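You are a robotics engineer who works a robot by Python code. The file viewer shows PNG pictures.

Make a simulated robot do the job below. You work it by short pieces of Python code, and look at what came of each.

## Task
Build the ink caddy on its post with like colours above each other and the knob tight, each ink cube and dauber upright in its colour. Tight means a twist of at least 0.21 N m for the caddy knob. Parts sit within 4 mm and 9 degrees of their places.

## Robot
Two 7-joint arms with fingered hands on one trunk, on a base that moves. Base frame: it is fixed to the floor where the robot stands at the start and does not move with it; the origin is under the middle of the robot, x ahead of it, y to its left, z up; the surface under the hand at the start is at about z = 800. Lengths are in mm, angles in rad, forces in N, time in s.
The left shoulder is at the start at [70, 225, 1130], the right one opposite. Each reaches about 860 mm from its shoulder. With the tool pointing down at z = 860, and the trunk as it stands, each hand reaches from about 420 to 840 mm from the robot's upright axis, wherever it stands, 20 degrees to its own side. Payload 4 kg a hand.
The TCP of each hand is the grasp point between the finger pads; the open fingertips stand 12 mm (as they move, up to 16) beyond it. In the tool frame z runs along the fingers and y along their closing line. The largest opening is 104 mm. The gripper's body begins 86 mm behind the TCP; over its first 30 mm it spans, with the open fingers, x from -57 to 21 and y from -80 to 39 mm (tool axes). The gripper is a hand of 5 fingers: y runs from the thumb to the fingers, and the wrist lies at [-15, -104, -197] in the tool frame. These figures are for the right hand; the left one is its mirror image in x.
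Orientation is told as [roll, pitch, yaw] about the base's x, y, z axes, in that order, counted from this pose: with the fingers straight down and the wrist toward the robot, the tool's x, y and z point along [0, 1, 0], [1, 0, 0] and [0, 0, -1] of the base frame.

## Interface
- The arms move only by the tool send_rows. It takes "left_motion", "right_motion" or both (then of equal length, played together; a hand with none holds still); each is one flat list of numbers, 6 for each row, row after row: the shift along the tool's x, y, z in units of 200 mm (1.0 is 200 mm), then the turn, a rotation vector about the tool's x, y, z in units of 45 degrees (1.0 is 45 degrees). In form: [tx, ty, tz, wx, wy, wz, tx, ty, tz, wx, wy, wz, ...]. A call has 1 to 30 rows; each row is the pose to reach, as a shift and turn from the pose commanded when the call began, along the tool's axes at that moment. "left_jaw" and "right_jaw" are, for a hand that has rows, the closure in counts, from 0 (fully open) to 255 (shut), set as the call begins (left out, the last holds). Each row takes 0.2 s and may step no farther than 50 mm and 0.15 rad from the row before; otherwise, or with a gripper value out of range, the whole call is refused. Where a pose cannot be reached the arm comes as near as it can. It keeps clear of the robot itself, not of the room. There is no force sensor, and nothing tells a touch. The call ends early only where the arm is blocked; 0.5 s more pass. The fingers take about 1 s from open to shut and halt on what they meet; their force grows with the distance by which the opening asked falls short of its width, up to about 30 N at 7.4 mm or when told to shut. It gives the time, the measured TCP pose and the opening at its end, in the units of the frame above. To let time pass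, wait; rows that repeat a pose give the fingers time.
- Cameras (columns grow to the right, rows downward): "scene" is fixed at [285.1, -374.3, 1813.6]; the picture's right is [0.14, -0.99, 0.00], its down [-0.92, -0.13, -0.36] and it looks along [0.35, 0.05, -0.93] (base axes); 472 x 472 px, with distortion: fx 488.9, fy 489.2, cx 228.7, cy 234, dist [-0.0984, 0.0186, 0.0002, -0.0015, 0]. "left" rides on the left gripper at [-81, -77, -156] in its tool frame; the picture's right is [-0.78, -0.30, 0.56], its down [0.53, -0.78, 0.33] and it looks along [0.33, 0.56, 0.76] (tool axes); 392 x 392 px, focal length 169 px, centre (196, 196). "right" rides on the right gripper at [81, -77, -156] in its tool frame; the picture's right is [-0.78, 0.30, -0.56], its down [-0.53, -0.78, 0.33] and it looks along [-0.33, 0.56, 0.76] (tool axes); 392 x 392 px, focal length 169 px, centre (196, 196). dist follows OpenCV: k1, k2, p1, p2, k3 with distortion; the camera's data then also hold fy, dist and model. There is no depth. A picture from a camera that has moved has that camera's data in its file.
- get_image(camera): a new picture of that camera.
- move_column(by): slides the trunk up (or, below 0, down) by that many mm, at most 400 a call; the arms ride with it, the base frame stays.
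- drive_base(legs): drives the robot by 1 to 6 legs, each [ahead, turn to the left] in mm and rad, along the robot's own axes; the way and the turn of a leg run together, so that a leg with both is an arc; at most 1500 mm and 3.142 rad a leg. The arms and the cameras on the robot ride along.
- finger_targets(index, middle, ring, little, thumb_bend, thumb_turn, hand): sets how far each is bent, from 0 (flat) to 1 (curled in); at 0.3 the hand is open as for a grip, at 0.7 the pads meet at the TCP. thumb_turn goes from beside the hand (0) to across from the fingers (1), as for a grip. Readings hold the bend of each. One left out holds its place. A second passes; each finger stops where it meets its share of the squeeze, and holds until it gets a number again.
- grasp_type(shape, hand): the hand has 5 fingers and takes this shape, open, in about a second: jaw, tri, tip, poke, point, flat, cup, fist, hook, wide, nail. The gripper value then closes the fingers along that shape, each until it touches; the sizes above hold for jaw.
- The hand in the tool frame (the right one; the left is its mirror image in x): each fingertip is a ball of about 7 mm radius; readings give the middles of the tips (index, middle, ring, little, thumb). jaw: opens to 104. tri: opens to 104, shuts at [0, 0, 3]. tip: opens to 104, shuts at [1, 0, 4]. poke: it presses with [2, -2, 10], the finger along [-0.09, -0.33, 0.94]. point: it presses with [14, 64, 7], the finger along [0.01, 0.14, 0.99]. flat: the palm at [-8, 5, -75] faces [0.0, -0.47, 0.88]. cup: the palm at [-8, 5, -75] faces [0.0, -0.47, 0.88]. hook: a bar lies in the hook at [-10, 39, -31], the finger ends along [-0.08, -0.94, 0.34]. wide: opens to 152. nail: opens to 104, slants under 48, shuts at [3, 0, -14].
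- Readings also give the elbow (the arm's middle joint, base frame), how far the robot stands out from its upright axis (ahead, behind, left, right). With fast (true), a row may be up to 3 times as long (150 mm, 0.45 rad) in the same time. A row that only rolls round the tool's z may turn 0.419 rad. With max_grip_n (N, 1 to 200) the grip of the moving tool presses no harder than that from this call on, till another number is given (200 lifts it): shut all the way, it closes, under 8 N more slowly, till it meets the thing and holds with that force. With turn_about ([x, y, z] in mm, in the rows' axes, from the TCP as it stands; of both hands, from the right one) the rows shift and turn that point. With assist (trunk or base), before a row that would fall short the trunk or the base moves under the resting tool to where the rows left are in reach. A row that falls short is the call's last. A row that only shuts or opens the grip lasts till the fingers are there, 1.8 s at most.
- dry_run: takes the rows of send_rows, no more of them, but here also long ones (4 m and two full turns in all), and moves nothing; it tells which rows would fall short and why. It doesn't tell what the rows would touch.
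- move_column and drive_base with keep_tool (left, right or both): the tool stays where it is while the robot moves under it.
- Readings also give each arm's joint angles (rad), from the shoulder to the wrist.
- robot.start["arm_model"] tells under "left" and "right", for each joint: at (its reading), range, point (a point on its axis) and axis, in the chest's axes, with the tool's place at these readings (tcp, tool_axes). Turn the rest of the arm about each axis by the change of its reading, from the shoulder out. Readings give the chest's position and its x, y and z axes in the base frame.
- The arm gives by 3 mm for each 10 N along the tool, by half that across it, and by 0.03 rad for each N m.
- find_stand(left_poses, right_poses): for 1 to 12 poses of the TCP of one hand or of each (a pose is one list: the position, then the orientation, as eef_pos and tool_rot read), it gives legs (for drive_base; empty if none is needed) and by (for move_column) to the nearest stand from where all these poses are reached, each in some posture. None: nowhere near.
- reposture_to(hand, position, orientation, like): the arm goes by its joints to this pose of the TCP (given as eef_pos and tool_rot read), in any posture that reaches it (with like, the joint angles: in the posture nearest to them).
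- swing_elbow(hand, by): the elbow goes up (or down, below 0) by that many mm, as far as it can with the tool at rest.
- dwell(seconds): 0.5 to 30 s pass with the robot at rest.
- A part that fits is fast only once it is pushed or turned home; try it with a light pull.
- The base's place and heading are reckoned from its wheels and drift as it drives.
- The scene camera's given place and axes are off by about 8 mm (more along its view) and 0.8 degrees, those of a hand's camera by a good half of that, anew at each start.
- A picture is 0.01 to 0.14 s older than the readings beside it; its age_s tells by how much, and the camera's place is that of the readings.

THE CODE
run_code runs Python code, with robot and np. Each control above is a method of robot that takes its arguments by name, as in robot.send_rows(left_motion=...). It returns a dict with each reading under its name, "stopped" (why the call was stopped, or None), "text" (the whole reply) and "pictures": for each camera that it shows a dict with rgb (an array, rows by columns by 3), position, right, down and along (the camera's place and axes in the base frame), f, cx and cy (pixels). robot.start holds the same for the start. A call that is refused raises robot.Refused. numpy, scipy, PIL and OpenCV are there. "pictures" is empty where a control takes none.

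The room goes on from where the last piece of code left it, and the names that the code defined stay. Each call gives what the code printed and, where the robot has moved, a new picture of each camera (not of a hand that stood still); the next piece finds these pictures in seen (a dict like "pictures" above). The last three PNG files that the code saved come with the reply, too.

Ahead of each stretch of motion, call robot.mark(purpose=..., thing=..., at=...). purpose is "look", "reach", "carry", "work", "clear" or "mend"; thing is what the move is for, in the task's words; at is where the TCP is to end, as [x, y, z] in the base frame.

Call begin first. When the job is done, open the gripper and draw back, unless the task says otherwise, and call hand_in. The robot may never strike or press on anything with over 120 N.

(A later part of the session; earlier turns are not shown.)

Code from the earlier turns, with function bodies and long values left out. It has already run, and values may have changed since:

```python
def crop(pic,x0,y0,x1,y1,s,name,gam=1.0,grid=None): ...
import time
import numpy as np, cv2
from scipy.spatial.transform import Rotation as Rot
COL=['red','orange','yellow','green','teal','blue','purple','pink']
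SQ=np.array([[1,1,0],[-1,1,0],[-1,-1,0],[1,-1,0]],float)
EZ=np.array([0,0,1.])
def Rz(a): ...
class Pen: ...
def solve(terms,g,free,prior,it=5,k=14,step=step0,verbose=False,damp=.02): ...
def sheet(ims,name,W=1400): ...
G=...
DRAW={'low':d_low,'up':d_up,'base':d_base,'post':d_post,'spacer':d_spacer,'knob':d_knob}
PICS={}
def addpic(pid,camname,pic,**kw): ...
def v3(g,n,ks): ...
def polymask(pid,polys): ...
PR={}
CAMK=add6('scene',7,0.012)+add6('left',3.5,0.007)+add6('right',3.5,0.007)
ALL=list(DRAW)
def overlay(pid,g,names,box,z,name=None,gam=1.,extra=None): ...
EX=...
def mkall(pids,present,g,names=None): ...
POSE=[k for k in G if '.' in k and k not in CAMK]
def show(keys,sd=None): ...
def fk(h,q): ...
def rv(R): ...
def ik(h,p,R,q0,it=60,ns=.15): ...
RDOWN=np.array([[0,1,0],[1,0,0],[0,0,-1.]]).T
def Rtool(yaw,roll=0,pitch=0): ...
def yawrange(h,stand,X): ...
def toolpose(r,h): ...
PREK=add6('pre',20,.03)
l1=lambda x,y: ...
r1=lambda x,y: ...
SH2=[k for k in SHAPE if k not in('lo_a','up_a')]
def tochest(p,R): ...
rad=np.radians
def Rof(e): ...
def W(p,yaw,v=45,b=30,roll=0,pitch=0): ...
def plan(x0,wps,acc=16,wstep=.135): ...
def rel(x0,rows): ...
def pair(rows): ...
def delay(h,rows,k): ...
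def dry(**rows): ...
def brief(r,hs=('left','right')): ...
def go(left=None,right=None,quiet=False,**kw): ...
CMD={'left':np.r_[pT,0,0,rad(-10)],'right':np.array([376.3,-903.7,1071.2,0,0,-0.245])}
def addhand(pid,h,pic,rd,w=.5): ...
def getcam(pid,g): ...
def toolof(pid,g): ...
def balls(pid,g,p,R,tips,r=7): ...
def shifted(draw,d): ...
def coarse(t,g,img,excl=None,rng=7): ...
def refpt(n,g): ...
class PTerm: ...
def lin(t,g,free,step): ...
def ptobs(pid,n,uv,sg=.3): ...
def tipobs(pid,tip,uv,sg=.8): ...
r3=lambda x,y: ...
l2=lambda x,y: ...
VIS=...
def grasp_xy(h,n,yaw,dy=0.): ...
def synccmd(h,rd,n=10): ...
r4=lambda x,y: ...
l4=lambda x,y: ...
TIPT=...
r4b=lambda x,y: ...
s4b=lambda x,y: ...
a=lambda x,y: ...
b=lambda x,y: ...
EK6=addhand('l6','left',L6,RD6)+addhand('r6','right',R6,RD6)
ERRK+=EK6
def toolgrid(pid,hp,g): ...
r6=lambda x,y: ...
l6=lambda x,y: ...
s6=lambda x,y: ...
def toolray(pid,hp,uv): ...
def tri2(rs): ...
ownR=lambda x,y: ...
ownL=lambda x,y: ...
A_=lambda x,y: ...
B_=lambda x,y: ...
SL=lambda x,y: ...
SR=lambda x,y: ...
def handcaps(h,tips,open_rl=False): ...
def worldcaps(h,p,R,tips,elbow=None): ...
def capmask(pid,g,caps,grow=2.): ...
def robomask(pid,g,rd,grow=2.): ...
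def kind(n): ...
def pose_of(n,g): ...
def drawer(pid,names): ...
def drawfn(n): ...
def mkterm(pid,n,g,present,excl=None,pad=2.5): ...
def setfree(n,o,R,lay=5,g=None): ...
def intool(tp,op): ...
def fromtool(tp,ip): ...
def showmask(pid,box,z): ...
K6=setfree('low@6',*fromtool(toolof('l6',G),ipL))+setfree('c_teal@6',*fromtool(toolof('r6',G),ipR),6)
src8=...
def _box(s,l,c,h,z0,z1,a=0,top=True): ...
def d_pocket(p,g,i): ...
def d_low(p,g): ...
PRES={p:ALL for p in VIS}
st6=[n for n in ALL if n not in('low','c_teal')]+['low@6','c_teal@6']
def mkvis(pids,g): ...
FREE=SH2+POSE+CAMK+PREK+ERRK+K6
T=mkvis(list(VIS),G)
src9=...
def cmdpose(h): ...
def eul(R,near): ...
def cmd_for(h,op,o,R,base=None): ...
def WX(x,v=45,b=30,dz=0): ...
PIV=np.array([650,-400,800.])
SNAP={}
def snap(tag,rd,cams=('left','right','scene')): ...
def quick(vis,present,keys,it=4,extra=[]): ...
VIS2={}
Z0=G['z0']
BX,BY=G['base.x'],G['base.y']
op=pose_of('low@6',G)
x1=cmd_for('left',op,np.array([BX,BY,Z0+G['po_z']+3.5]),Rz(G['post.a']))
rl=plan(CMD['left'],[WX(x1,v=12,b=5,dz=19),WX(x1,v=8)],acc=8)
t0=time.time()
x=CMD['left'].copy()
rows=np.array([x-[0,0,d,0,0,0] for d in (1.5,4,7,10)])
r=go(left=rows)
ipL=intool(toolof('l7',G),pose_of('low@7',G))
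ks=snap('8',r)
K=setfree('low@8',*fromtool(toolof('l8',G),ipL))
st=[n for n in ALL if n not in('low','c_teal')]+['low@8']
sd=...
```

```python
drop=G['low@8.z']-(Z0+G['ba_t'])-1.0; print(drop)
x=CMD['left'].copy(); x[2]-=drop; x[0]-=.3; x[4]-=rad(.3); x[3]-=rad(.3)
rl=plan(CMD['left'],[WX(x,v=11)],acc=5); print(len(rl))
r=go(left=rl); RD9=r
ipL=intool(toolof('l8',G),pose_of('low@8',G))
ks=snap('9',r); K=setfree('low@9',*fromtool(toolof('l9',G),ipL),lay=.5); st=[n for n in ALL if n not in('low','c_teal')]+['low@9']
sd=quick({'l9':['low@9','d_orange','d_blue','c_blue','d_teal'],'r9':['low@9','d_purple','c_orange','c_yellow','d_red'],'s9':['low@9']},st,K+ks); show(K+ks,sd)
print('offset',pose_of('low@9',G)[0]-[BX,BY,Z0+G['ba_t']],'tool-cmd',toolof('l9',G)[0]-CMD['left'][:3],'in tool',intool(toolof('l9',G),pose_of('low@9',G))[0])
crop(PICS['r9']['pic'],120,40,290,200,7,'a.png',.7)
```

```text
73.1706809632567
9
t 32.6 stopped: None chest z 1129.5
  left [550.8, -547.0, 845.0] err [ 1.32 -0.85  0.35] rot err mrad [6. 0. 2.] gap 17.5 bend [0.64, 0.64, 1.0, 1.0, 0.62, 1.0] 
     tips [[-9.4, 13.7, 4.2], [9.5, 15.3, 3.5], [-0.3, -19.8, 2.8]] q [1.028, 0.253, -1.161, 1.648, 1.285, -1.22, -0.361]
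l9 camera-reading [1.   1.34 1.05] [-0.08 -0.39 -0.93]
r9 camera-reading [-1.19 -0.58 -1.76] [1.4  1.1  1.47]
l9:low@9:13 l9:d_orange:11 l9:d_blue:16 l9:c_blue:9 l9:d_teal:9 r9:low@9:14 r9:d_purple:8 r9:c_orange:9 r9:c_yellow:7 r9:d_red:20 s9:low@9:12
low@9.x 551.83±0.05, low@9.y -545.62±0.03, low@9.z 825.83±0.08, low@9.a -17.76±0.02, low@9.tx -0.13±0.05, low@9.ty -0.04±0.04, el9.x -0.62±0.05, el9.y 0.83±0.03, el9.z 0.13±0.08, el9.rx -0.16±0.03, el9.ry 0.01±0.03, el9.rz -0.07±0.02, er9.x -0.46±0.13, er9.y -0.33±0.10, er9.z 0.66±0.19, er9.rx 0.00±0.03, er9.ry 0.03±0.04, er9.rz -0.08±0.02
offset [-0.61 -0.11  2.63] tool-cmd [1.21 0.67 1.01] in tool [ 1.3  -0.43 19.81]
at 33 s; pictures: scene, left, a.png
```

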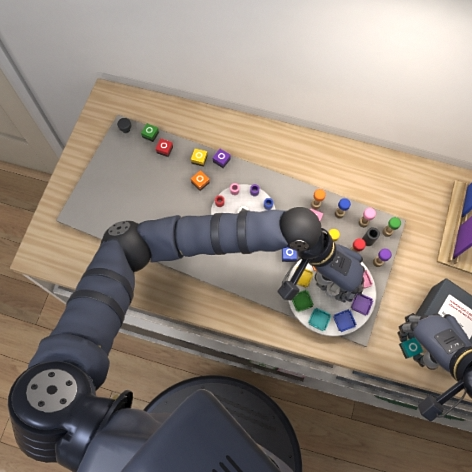

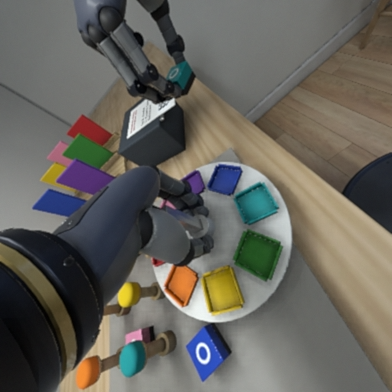

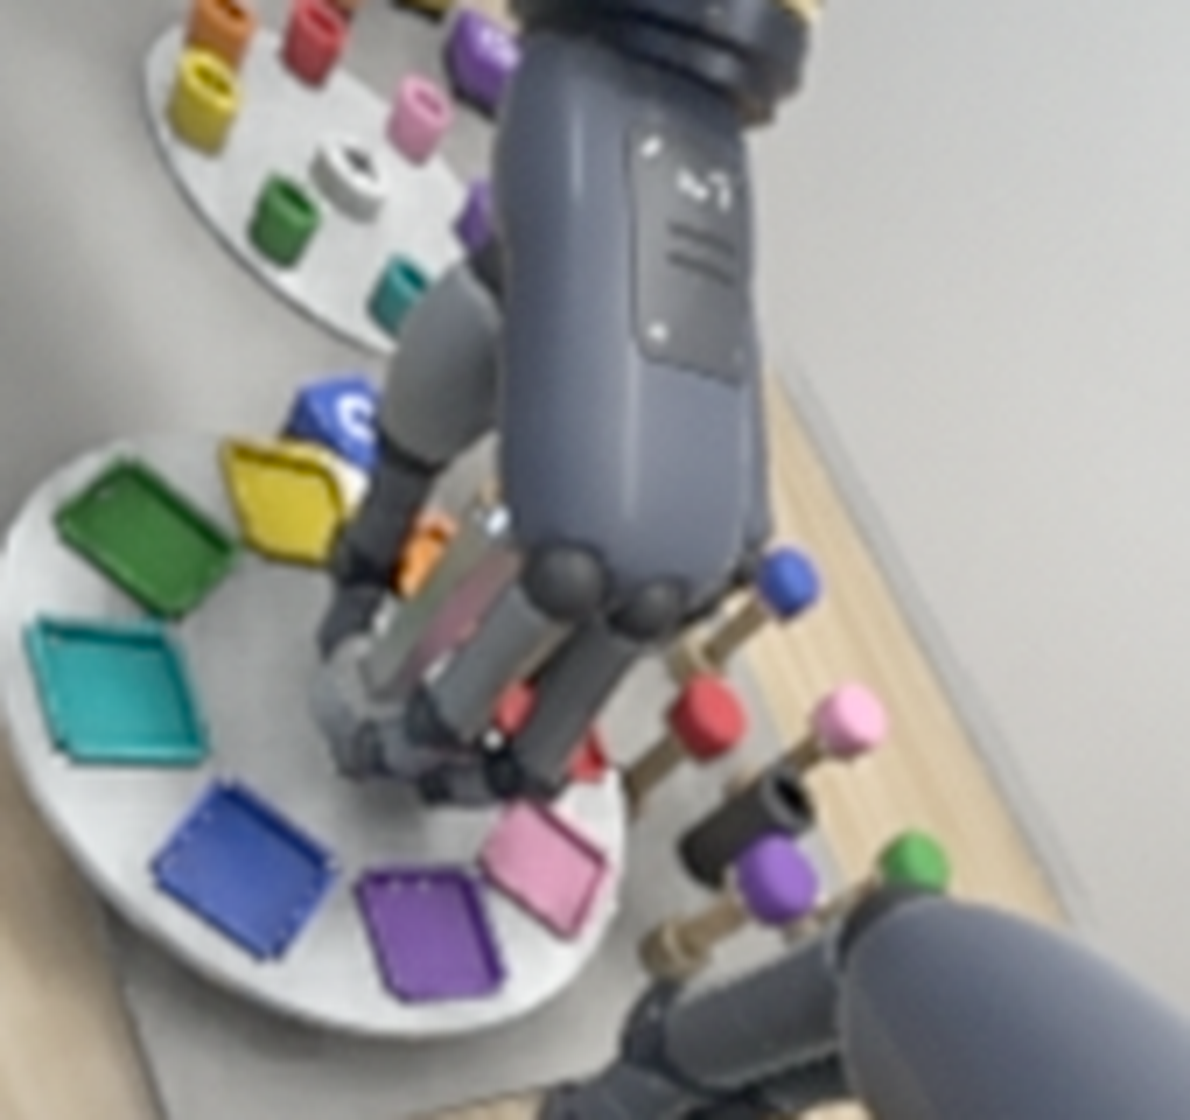

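```python
sheet([overlay('r9',G,['d_red','d_purple','d_pink','spacer','d_blue'],(200,110,260,185),12,None,.8),overlay('s9',G,['d_red','d_yellow','d_purple','spacer'],(320,215,400,280),9,None,.8),overlay('l9',G,['d_yellow','d_teal','d_orange','d_blue','c_blue'],(70,270,240,392),5,None,.8)],'a.png',1500)
```

```text
at 33 s; pictures: a.png
```

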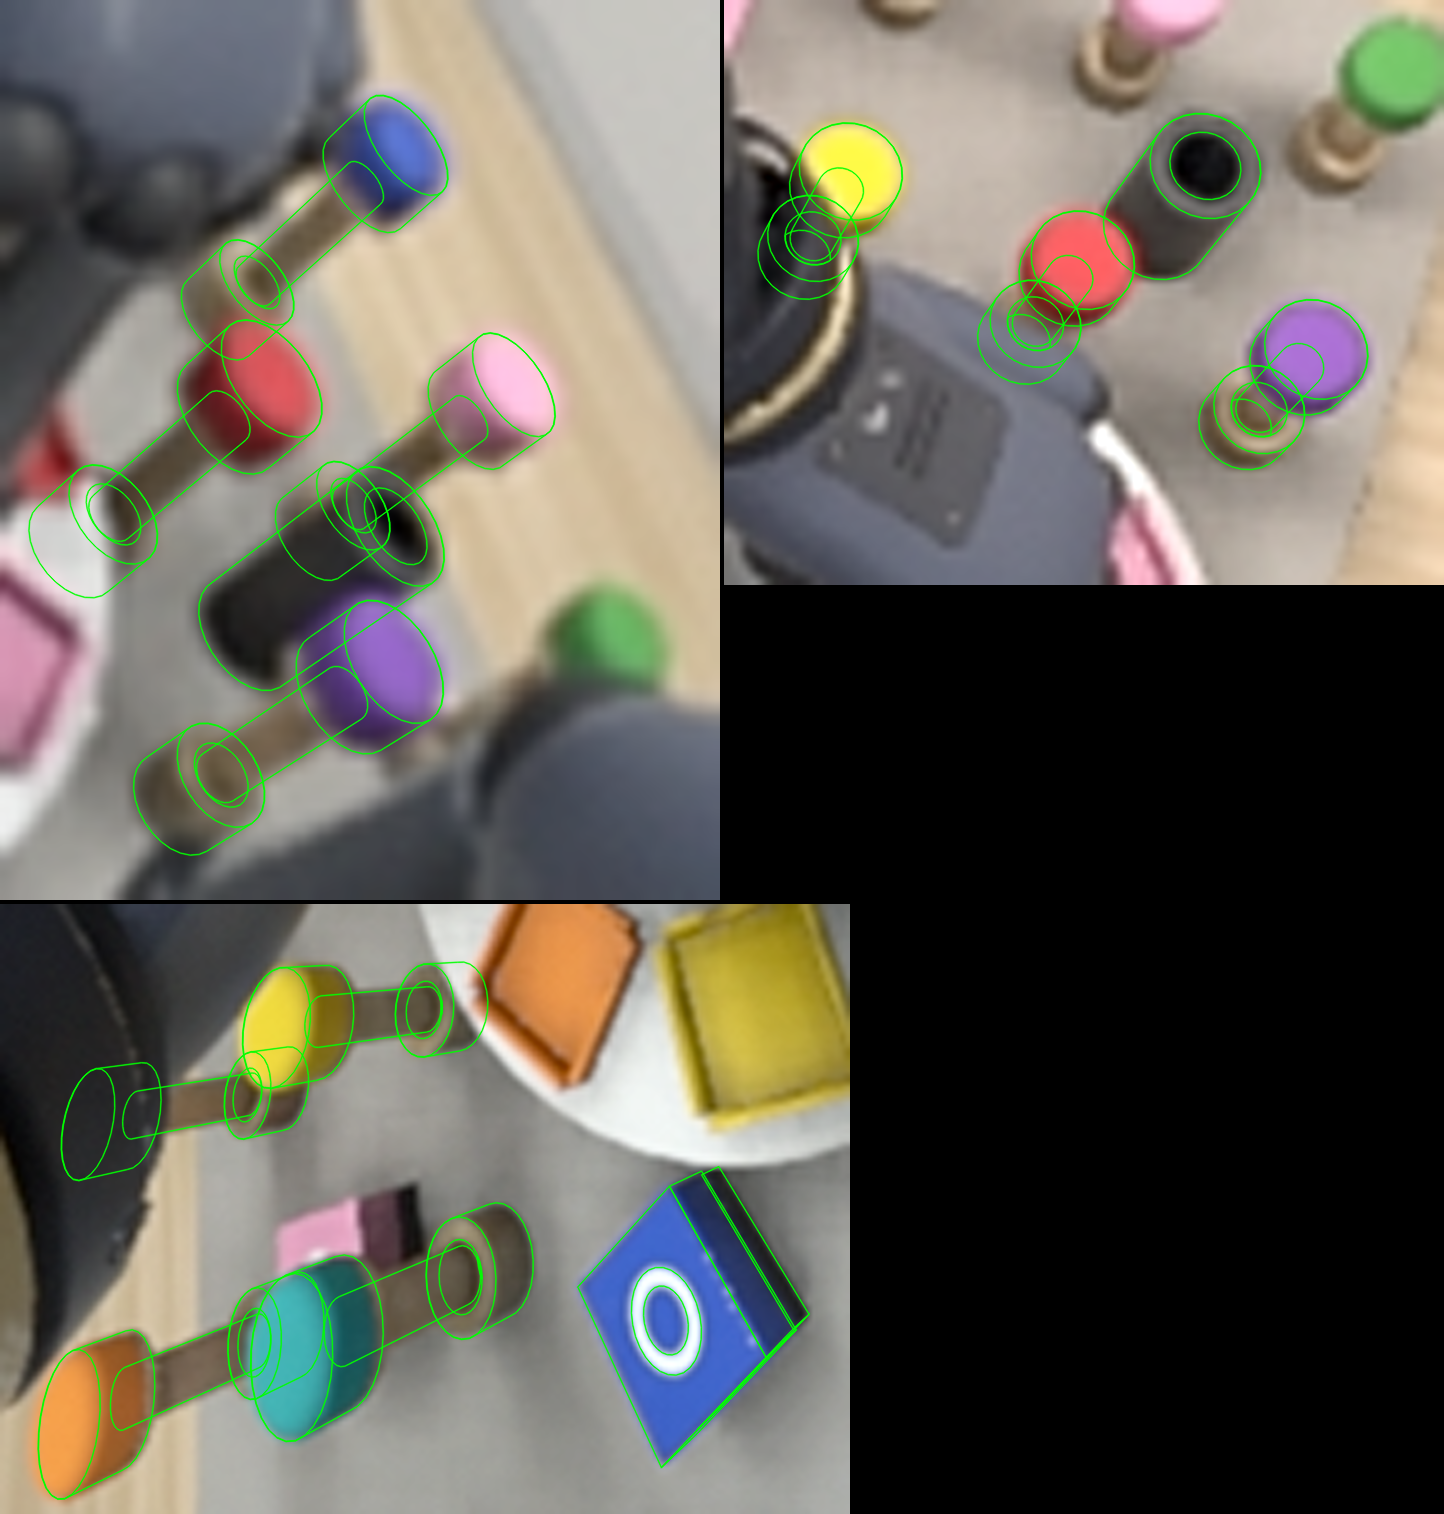

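```python
src10=r'''
def solids(n,g):
    o,R=pose_of(n,g); k=kind(n); a=np.arctan2(R[1,0],R[0,0]); x,y,z=o
    C=lambda r,z0,z1,c=(0,0):('c',x+c[0],y+c[1],r,z+z0,z+z1,0,n); B=lambda h,z0,z1,c=(0,0),da=0:('b',x+c[0],y+c[1],h,z+z0,z+z1,a+da,n)
    ring=lambda r:[(r*np.cos(a+i*np.pi/4),r*np.sin(a+i*np.pi/4)) for i in range(8)]
    if k[:2]=='c_': return [B(15,0,21)]
    if k[:2]=='d_': return [C(12,46.5,59),C(5.5,0,47)]+([C(11,0,13)] if '@' not in n else [])
    if k=='low': return [C(92,0,4.5),C(14,0,20.5)]+[B(18.5,0,9.7,c,i*np.pi/4) for i,c in enumerate(ring(66))]
    if k=='up': return [C(72.3,0,4.3),C(14,0,16)]+[C(10.2,0,22.2,c) for c in ring(58)]
    if k=='base': return [C(60,0,16)]
    if k=='post': return [B(5.8,0,96.2),C(3.5,0,111)]
    if k=='spacer': return [C(13,0,44)]
    if k=='knob': return [C(15.6,14,25.2),C(10,0,14)]
PRINTER=[('b',510,-800,72,800,872,rad(-28),'printer'),('b',740,-870,85,800,900,rad(-7),'rack')]
def sdist(X,s):
    t,x,y,r,z0,z1,a,n=s; d=X[:,:2]-[x,y]; dz=np.maximum(z0-X[:,2],X[:,2]-z1)
    if t=='c': dh=np.linalg.norm(d,axis=1)-r
    else:
        q=np.abs(d@Rz(a)[:2,:2])-r; dh=np.linalg.norm(np.maximum(q,0),axis=1)+np.minimum(q.max(1),0)
    return np.hypot(np.maximum(dh,0),np.maximum(dz,0))+np.minimum(np.maximum(dh,dz),0)
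def tipsfor(h,gap,rl=None):
    y=gap/2+7; T=np.array([[8.5,y,4],[-9,y,3.7],[-25,-6,-58],[-36,-8,-62],[0,-y-.7,2.5]])
    if rl is not None: T[2:4]=rl
    return T*([-1,1,1] if h=='left' else 1)
def cappts(h,tips):
    C=handcaps(h,tips); u=np.linspace(0,1,9)[:,None]
    return np.vstack([a+(b-a)*u for a,b,r,n in C]),np.repeat([c[2] for c in C],9),np.repeat([c[3] for c in C],9)
def clear(h,rows,gap,names,g=None,top=3,rl=None,held=None,tips=None):
    g=G if g is None else g; S=[s for n in names for s in solids(n,g)]+PRINTER; Pt,Rr,Nm=cappts(h,tipsfor(h,gap,rl) if tips is None else tips); rows=np.atleast_2d(rows)
    if held is not None: Pt=np.r_[Pt,held]; Rr=np.r_[Rr,np.zeros(len(held))]; Nm=np.r_[Nm,['held']*len(held)]
    if len(rows)>1: rows=np.vstack([a+(b-a)*np.linspace(0,1,6)[:,None] for a,b in zip(rows[:-1],rows[1:])])
    X=np.vstack([x[:3]+Pt@Rof(x[3:]).T for x in rows]); Rr=np.tile(Rr,len(rows)); Nm=np.tile(Nm,len(rows)); best={}
    for s in S:
        d=sdist(X,s)-Rr; i=d.argmin()
        if s[-1] not in best or d[i]<best[s[-1]][0]: best[s[-1]]=(d[i],Nm[i])
    return ' '.join('%s/%s:%.1f'%(n,v[1],v[0]) for n,v in sorted(best.items(),key=lambda kv:kv[1][0])[:top])
def handgap(rl,rr):
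    a,_=pair({'l':np.atleast_2d(rl),'r':np.atleast_2d(rr)}); P1,R1_,N1=cappts('left',tipsfor('left',45)); P2,R2_,N2=cappts('right',tipsfor('right',45)); m=(1e9,)
    for k,(x,y) in enumerate(zip(a['l'],a['r'])):
        D=np.linalg.norm((x[:3]+P1@Rof(x[3:]).T)[:,None]-(y[:3]+P2@Rof(y[3:]).T)[None],axis=2)-R1_[:,None]-R2_[None]; i,j=np.unravel_index(D.argmin(),D.shape)
        if D[i,j]<m[0]: m=(round(float(D[i,j])),k,str(N1[i]),str(N2[j]))
    return m
def X6(p,yaw,roll=0,pitch=0): return np.r_[np.array(p,float),rad(roll),rad(pitch),rad(yaw)]
def seat(tray,c,r,z,g=None):
    o,R=pose_of(tray,G if g is None else g); a=COL.index(c)*np.pi/4
    return o+R@[r*np.cos(a),r*np.sin(a),z],R@Rz(a)
'''
open('col.py','w').write(src10); exec(src10)
KLOW=setfree('low@m',np.array([BX,BY,Z0+G['ba_t']]),Rz(rad(-18.2)),lay=.5)
for c in COL: setfree('c_%s@m'%c,*seat('low@m',c,66.1,4.6),lay=2)
STATIC=['base','post','low@m','up','spacer','knob']+['d_'+c for c in COL]
planC=[('teal','right',None,-18.2),('blue','right',7,26.8),('yellow','left',-8,-18.2),('orange','left',-38.2,-63.2),('red','left',-13.2,-108.2),('green','left',-17.6,-63.2),('purple','left',-27,-18.2),('pink','right',74.7,-63.2)]
left_=['c_'+c for c in COL if c!='teal']; done=[]
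OPENRL=np.array([[-28,60,0],[-43,57,-19.]])
for c,h,y0,y1 in planC:
    rl_=OPENRL if c=='pink' else None
    if y0 is not None:
        left_.remove('c_'+c); print(c,'pick ',clear(h,X6([G['c_%s.x'%c],G['c_%s.y'%c],Z0+18.5],y0),44,STATIC+left_+done,rl=rl_))
    o,_=pose_of('c_%s@m'%c,G); print(c,'place',clear(h,X6(o+[0,0,18.5],y1),38,STATIC+left_+done,rl=rl_,top=4)); done.append('c_%s@m'%c)
```

```text
teal place post/m1:4.2 low@m/i3:5.5 base/i3:12.4 c_blue/i2:96.6
blue pick  low@m/t3:-1.7 d_teal/m1:4.4 d_yellow/l1:28.3
blue place post/m1:5.3 low@m/i3:5.5 c_teal@m/i3:11.8 base/i3:12.4
yellow pick  c_orange/t3:5.6 c_purple/i2:22.7 c_red/l1:43.8
yellow place low@m/i3:3.7 base/i3:12.6 d_teal/m1:35.4 d_yellow/m1:42.5
orange pick  c_purple/m2:12.6 up/i3:37.2 c_red/l1:67.0
orange place c_yellow@m/t3:2.1 low@m/i3:3.7 d_yellow/m2:6.3 base/i3:12.6
red pick  c_green/m2:15.3 knob/l1:57.6 c_purple/i2:100.6
red place c_orange@m/t3:2.1 low@m/i3:3.7 d_red/r1:8.0 base/i3:12.6
green pick  knob/r2:33.8 c_purple/i2:150.7 up/cam:188.3
green place post/m1:5.2 low@m/i3:5.5 c_yellow@m/m3:11.3 c_teal@m/i3:11.8
purple pick  up/t3:49.5 d_teal/cam:183.5 knob/l2:184.9
purple place c_blue@m/t3:2.8 low@m/m3:3.8 post/l1:8.8 base/m3:12.9
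pink pick  d_yellow/t1:11.2 d_blue/t1:17.1 d_orange/m3:18.0
pink place post/t1:5.1 low@m/t3:5.6 d_purple/i2:8.4 base/t3:12.4
at 33 s; pictures: none, as the robot has not moved
```

```python
ipR=intool(toolof('r6',G),pose_of('c_teal@6',G))
OFF={'left':np.array([1.,.5,0]),'right':np.array([-.5,1.,-.5])}   # where the tool stands against its command
def place_cmd(h,ip,o,R,near):
    """command for a thing held at ip (tool frame) to stand at o,R, with the quarter turn nearest to the yaw 'near'"""
    c=[]
    for k in range(4):
        Rt=R@Rz(k*np.pi/2)@ip[1].T; e=eul(Rt,rad(near)); c.append((abs(e[2]-rad(near)),np.r_[o-Rt@ip[0]-OFF[h],e]))
    return min(c,key=lambda v:v[0])[1]
def pick_cmd(h,n,yaw,z,dx=0,dy=0):
    sx=.5 if h=='right' else -.5
    return X6(np.array([G[n+'.x'],G[n+'.y'],Z0+z])-Rtool(rad(yaw))@[sx+dx,-.8+dy,0]-OFF[h],yaw)
cubes=['c_'+c for c in COL if c!='teal']; done=[]
xr=place_cmd('right',ipR,*seat('low@m','teal',66.1,4.6+10),-18); print(xr)
xl=pick_cmd('left','c_yellow',np.degrees(G['c_yellow.a']),18.5,dx=0)
x=CMD['left']; rl=plan(x,[WX(x,dz=130,v=40,b=35),W((740,-330,Z0+150),-40,b=100),WX(xl,dz=60,b=35),WX(xl,v=20)])
rr=delay('right',plan(CMD['right'],[W((455,-590,Z0+95),5,b=50),WX(xr,dz=25,b=20),WX(xr,v=15)]),9)
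print(len(rl),len(rr),handgap(rl,rr),dry(left=rl,right=rr))
print(clear('left',rl[2:],41,STATIC+[c for c in cubes if c!='c_yellow'],top=4),'|',clear('right',rr,25.5,STATIC+cubes))
```

```text
[ 490.22 -527.04  855.77    0.     -0.01   -0.29]
20 19 (77, 2, 'm1', 'm1') right hand would fall short: row 13, 14, 15, 16, 17, 18, 19, 20 (row 13: joint 4 at its end (1 is at the shoulder); short by 15.0 mm and 0.07 rad; another posture of the arm reaches the last pose; with assist the robot looks for a place from which the rows are in reach)
left fingertips at the last pose, as now bent (base frame): [[836.0, -235.0, 822.0], [840.0, -217.0, 822.0], [823.0, -199.0, 892.0], [824.0, -187.0, 896.0], [804.0, -221.0, 823.0]]
right fingertips at the last pose, as now bent (base frame): [[511.0, -525.0, 852.0], [505.0, -541.0, 852.0], [478.0, -550.0, 922.0], [474.0, -561.0, 927.0], [470.0, -521.0, 852.0]]
c_orange/t3:5.9 post/t3:13.5 c_purple/i2:22.3 c_red/l1:43.9 | post/m1:6.4 low@m/t3:12.1 base/i3:22.1
at 33 s; pictures: scene
```

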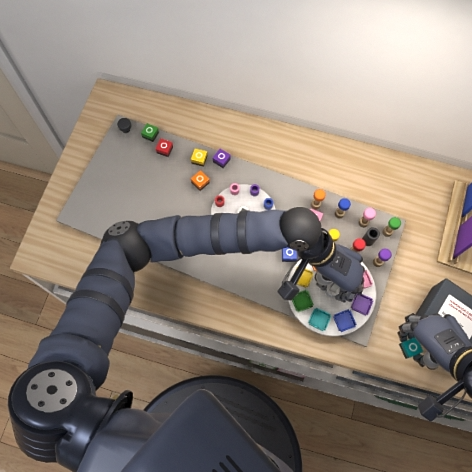

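```python
xr=place_cmd('right',ipR,*seat('low@m','teal',66.1,4.6+10),72); print(xr)
rr=delay('right',plan(CMD['right'],[W((458,-580,Z0+90),62,b=50),WX(xr,dz=22,b=20),WX(xr,v=15)]),10)
print(len(rl),len(rr),handgap(rl,rr),dry(left=rl,right=rr))
print(clear('right',rr,25.5,STATIC+cubes))
```

```text
[ 491.32 -525.8   855.77    0.     -0.01    1.28]
20 19 (77, 2, 'm1', 'm1') every row is in reach
left fingertips at the last pose, as now bent (base frame): [[836.0, -235.0, 822.0], [840.0, -217.0, 822.0], [823.0, -199.0, 892.0], [824.0, -187.0, 896.0], [804.0, -221.0, 823.0]]
right fingertips at the last pose, as now bent (base frame): [[489.0, -506.0, 852.0], [505.0, -511.0, 852.0], [514.0, -538.0, 922.0], [525.0, -542.0, 927.0], [485.0, -546.0, 852.0]]
post/l1:7.3 low@m/t3:12.2 base/t3:22.4
at 33 s; pictures: scene
```

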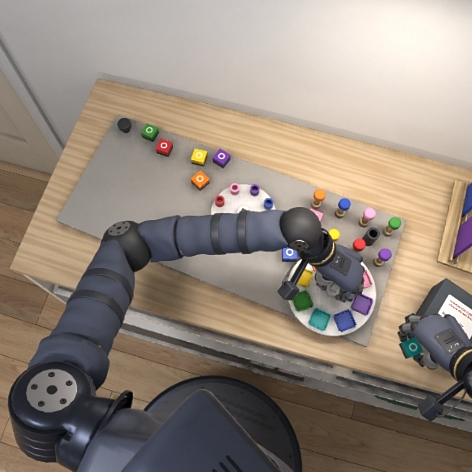

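```python
robot.mark(purpose='clear',thing='lower tray',at=list(map(float,CMD['left'][:3])))
x=CMD['left'].copy(); x[2]-=1.
r=go(left=x[None],left_jaw=146,quiet=True); print(r['left_finger_gap'])
robot.mark(purpose='carry',thing='teal ink cube to its pocket (left hand to the yellow cube)',at=list(map(float,xr[:3])))
r=go(left=rl,right=rr); RD10=r
ks=snap('10',r); Kc=setfree('c_teal@10',*fromtool(toolof('r10',G),ipR),lay=6)
st=STATIC+cubes+['c_teal@10']
sd=quick({'l10':['c_yellow','c_orange','c_purple','up'],'r10':['low@m','c_teal@10','c_blue'],'s10':['low@m']},st,KLOW+Kc+ks); show(KLOW+Kc+ks,sd)
print('cube-seat',pose_of('c_teal@10',G)[0]-seat('low@m','teal',66.1,4.6)[0],'tool-cmd',toolof('r10',G)[0]-CMD['right'][:3],'in tool',intool(toolof('r10',G),pose_of('c_teal@10',G))[0])
print('left tool-cmd',toolof('l10',G)[0]-CMD['left'][:3],'cube in tool',intool(toolof('l10',G),pose_of('c_yellow',G))[0])
sheet([overlay('r10',G,['low@m','c_teal@10'],(150,130,300,300),5,None,.8),overlay('l10',G,['c_yellow'],(150,160,250,290),5,None,.8)],'a.png')
```

```text
22.5
t 37.8 stopped: None chest z 1130.0
  left [822.1, -225.0, 825.9] err [-1.61 -0.86 -0.04] rot err mrad [-4.  2. -1.] gap 44.9 bend [0.53, 0.53, 0.95, 0.96, 0.52, 1.0] 
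     tips [[-8.4, 29.2, 4.1], [8.3, 28.8, 4.2], [-0.1, -30.2, 3.3]] q [0.937, 0.791, -0.953, 1.552, 0.705, -1.199, 0.768]
  right [495.2, -525.8, 855.2] err [ 3.88 -0.   -0.57] rot err mrad [-2. -1. -1.] gap 23.7 bend [0.61, 0.61, 1.0, 1.0, 0.6, 1.0] 
     tips [[8.7, 18.9, 3.4], [-8.9, 18.6, 3.5], [0.3, -20.9, 3.3]] q [0.801, 0.803, -0.925, 2.121, 1.422, -1.255, -0.447]
l10 camera-reading [ 1.8  -0.13 -0.53] [-0.75 -1.1   1.49]
r10 camera-reading [-2.32 -0.86 -1.37] [-2.08  0.02  0.56]
l10:c_yellow:7 l10:c_orange:8 l10:c_purple:6 l10:up:16 r10:low@m:18 r10:c_teal@10:5 r10:c_blue:29 s10:low@m:15
low@m.x 551.79±0.08, low@m.y -545.69±0.05, low@m.z 824.61±0.16, low@m.a -17.38±0.04, low@m.tx 0.25±0.09, low@m.ty -0.43±0.08, c_teal@10.x 491.39±0.27, c_teal@10.y -525.88±0.22, c_teal@10.z 838.14±0.32, c_teal@10.a 72.16±0.37, c_teal@10.tx 1.89±0.41, c_teal@10.ty 1.54±0.29, el10.x 0.10±0.02, el10.y 0.18±0.02, el10.z 0.08±0.05, el10.rx -0.07±0.04, el10.ry 0.09±0.03, el10.rz -0.04±0.01, er10.x -0.68±0.11, er10.y 0.02±0.08, er10.z 0.65±0.16, er10.rx 0.01±0.06, er10.ry 0.01±0.04, er10.rz 0.13±0.03
cube-seat [2.71 0.08 9.32] tool-cmd [ 2.04 -0.35 -0.58] in tool [ 2.   -0.55 17.04]
left tool-cmd [-0.63 -0.75 -0.24] cube in tool [ 1.07  0.69 18.26]
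at 38 s; pictures: scene, right, left, a.png
```

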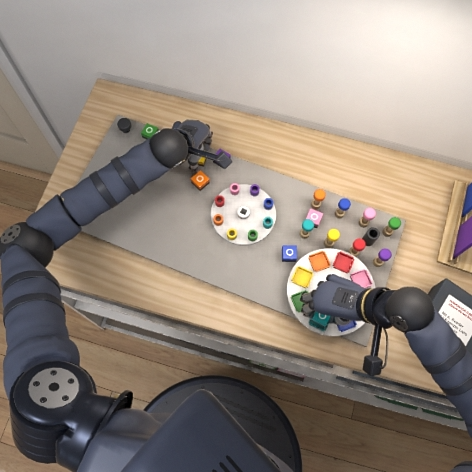

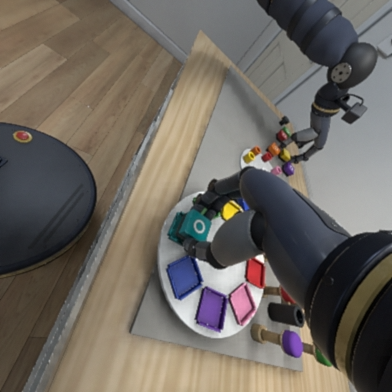

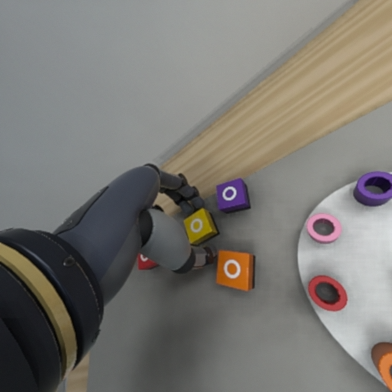

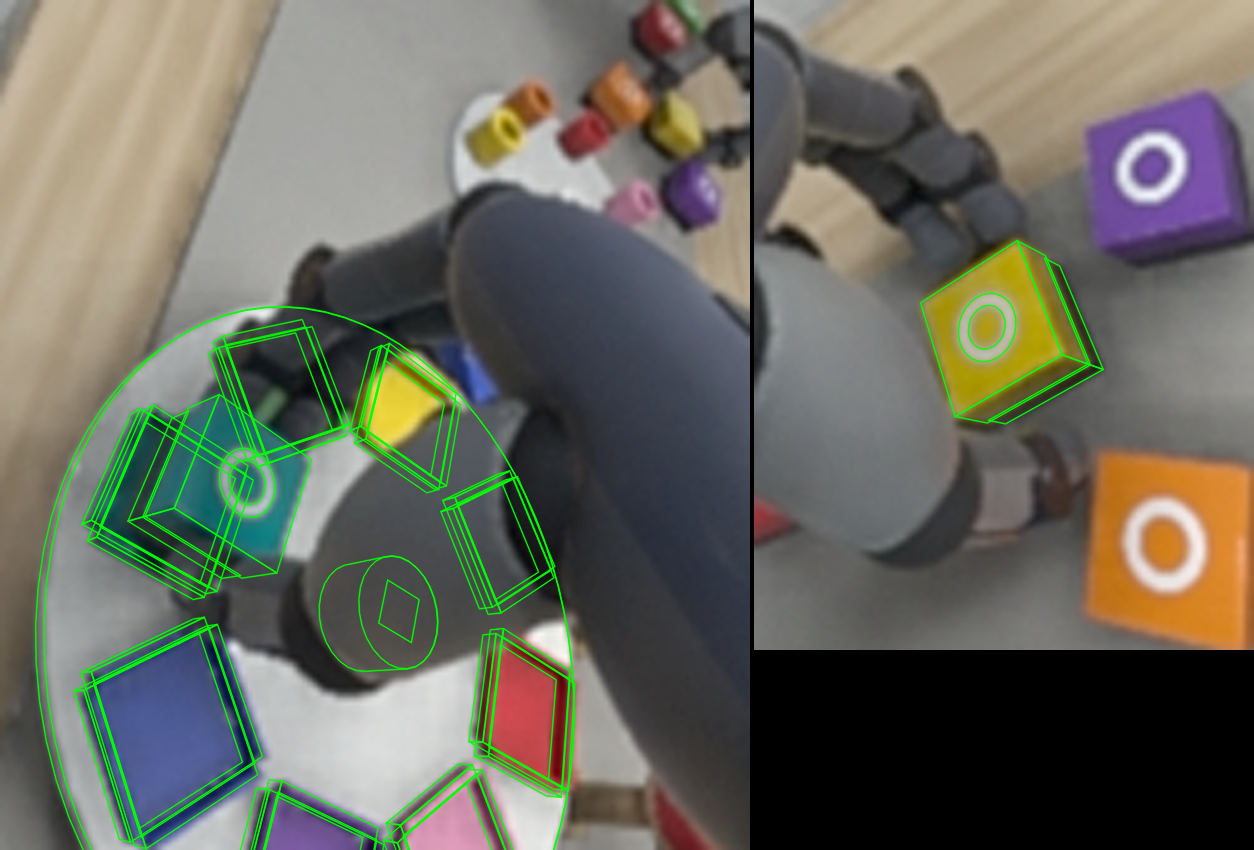

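```python
src11=r'''
BODY=np.array([(238,166),(272,169),(303,193),(352,232),(392,222),(392,392),(350,392),(318,357),(301,322),(278,290),(258,252)])
def ownmask(pid,g,held=None):
    q=PICS[pid]; h=q['cam']; rd=q['rd']; o='left' if h=='right' else 'right'
    C=worldcaps(h,*toolof(pid,g),rd[h+'_fingertips'])
    M=capmask(pid,g,[c for c in C if c[3][0] in 'imrl'],2.)
    if held:
        S=np.zeros(M.shape,np.uint8)
        for l,uv in drawer(pid,[held])(g): cv2.fillPoly(S,[np.round(uv*16-8).astype(np.int32)],1,shift=4)
        M&=~(S>0)
    M|=capmask(pid,g,[c for c in C if c[3] in('t3','t2')],1.)|capmask(pid,g,[c for c in C if c[3] in('t1','t0')],-1.)
    M|=polymask(pid,[BODY if h=='right' else BODY*[-1,1]+[392,0]])
    return M|capmask(pid,g,worldcaps(o,*toolpose(rd,o),rd[o+'_fingertips'],rd[o+'_elbow']),2.)
def gripprior(pid,n,ip,sp=(1.5,1.5,.6),sr=(.012,.012,.03)):
    def f(g):
        p,R=intool(toolof(pid,g),pose_of(n,g)); return np.r_[(p-ip[0])/sp,rv(R@ip[1].T)/sr]
    return PTerm(f,pid+':grip')
def inview(pid,n,g,frac=.45):
    try: L=drawer(pid,[n])(g)
    except Exception: return False
    cam=getcam(pid,g); q=(pose_of(n,g)[0]-cam.p)@cam.R
    if q[2]<.5*np.linalg.norm(q): return False
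    S=np.zeros((PICS[pid]['img'].shape[0]+200,PICS[pid]['img'].shape[1]+200),np.uint8)
    for l,uv in L: cv2.fillPoly(S,[np.round(uv+100).astype(np.int32)],1)
    return (S[100:-100,100:-100]*~EX[pid]).sum()>frac*S.sum()
def hover(h,tag,rd,n,ip,present,refs,more=[],other={},it=4,fresh=True,**kw):
    """fit the held thing and this picture's pose against things that stand still"""
    pid=h[0]+tag
    if fresh: snap(tag,rd,[h]+[{'l':'left','r':'right','s':'scene'}[k] for k in other])
    ks=[k for k in SNAP[tag]['ks'] if k[1] in h[0]+''.join(other)]; nn=n+'@'+tag if n else None; K=[]; ex=[]
    if n: K=setfree(nn,*fromtool(toolof(pid,G),ip),lay=6); ex=[gripprior(pid,nn,ip,**kw)]
    EX[pid]=ownmask(pid,G,nn)
    for k in other:
        if k!='s': EX[k+tag]=ownmask(k+tag,G)
    vis={pid:[m for m in refs if inview(pid,m,G,.3 if m[:3] in('low','up@') else .6)]+([nn] if n else [])}
    for k,v in other.items(): vis[k+tag]=[nn if m=='held' else m for m in v]
    sd=quick(vis,list(present)+([nn] if n else []),K+ks+list(more),it=it,extra=ex)
    tp=toolof(pid,G); print(h,'tool-cmd',tp[0]-SNAP[tag]['cmd'][h][:3],'pic err',v3(G,'e'+pid,'xyz'),v3(G,'e'+pid,('rx','ry','rz'))*1000)
    if more: show(list(more),sd)
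    if n:
        op=pose_of(nn,G); ip2=intool(tp,op); print('  held in tool',ip2[0],'turned in grip (deg)',np.degrees(rv(ip2[1]@ip[1].T)),'tilt',np.degrees([G[nn+'.tx'],G[nn+'.ty']]))
        return op,ip2
'''
open('vis8.py','w').write(src11); exec(src11)
op,ip2=hover('right','10',RD10,'c_teal',ipR,STATIC+cubes,['low@m','d_purple','spacer','d_red','d_green'],more=KLOW,other={'s':['low@m']},fresh=False)
o,R=seat('low@m','teal',66.1,4.6); print('cube-seat',op[0]-o,(np.degrees(rv(op[1]@R.T)[2])+45)%90-45)
sheet([overlay('r10',G,['low@m','c_teal@10','d_purple','spacer'],(150,160,330,370),5,None,.8),showmask('r10',(150,160,330,370),3)],'a.png',1500)
```

```text
r10:low@m:15 r10:d_purple:11 r10:spacer:10 r10:c_teal@10:5 s10:low@m:14
right tool-cmd [ 2.02 -0.19 -0.4 ] pic err [-0.71  0.18  0.83] [ 0.65  0.93 -0.15]
low@m.x 551.60±0.06, low@m.y -545.65±0.04, low@m.z 825.57±0.11, low@m.a -17.04±0.03, low@m.tx 0.13±0.07, low@m.ty -0.15±0.06
  held in tool [ 2.15 -0.68 17.18] turned in grip (deg) [-0.84  2.66  0.31] tilt [1.58 2.23]
cube-seat [2.79 0.5  8.14] -1.4748595048569797
at 38 s; pictures: a.png
```

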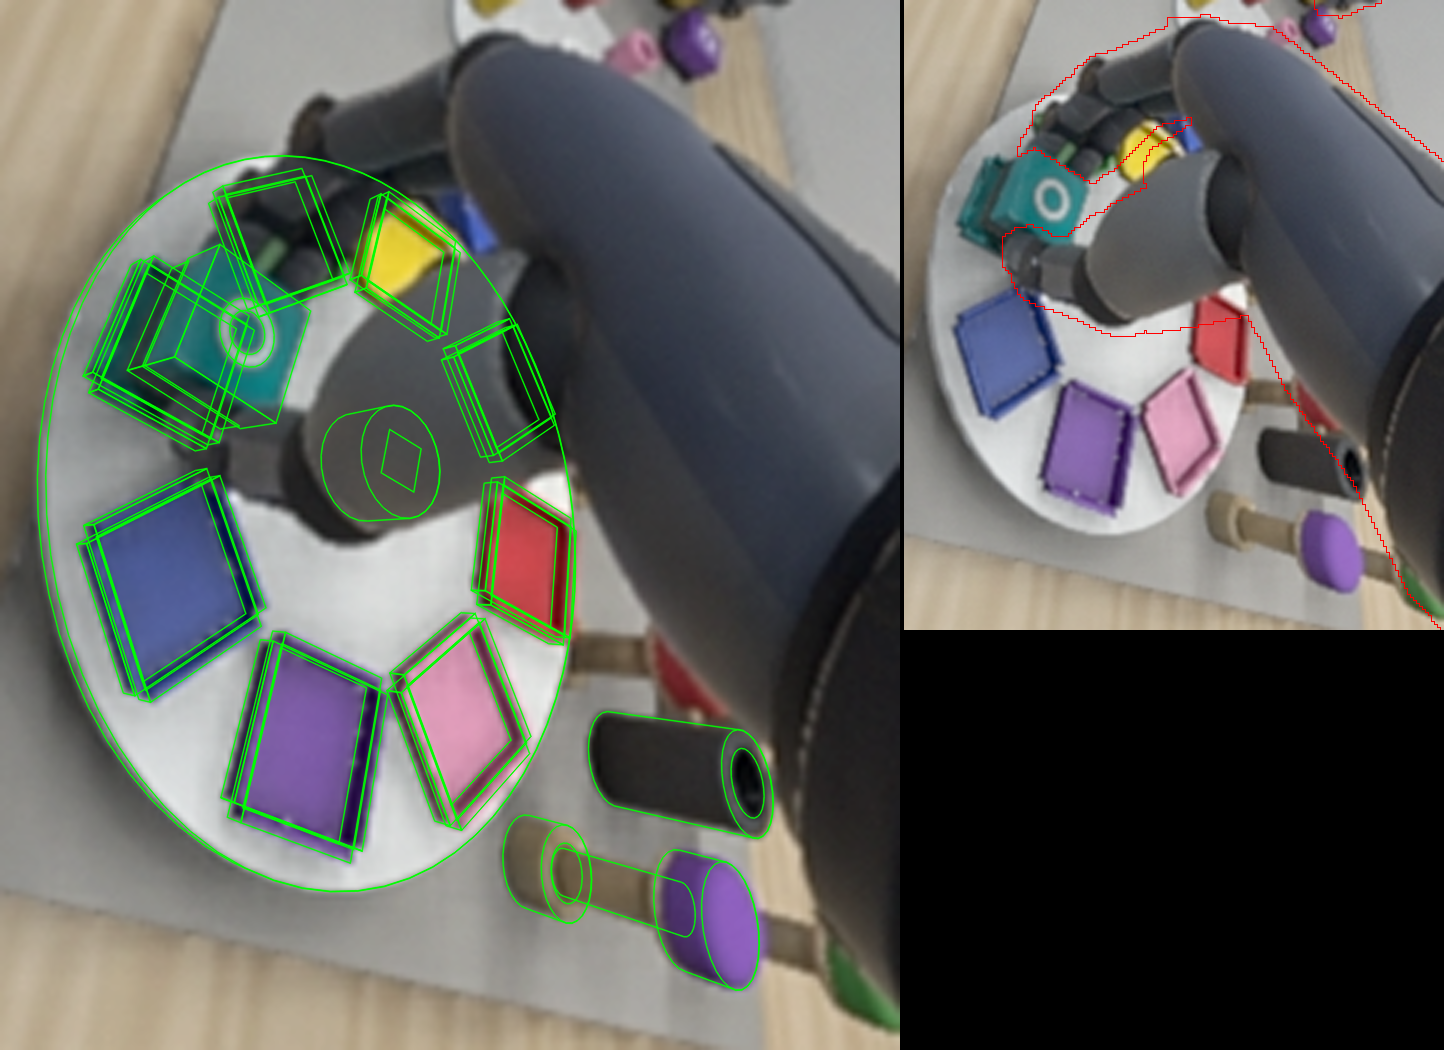

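```python
sheet([overlay('r6',G,['low@6'],(138,55,205,150),10,None,.8),overlay('r6',G,[],(138,55,205,150),10,None,.8)],'a.png')
sheet([overlay('r3',G,[],(190,275,235,305),15,None,.45),overlay('r4',G,[],(235,275,280,310),15,None,.45),overlay('r6',G,[],(155,130,190,158),19,None,.4),overlay('r8',G,[],(140,110,200,178),9,None,.4)],'b.png')
sheet([overlay('r4',G,['base'],(195,265,260,360),10,None,.7),overlay('r4',G,[],(195,265,260,360),10,None,.7)],'c.png')
```

```text
at 38 s; pictures: a.png, b.png, c.png
```

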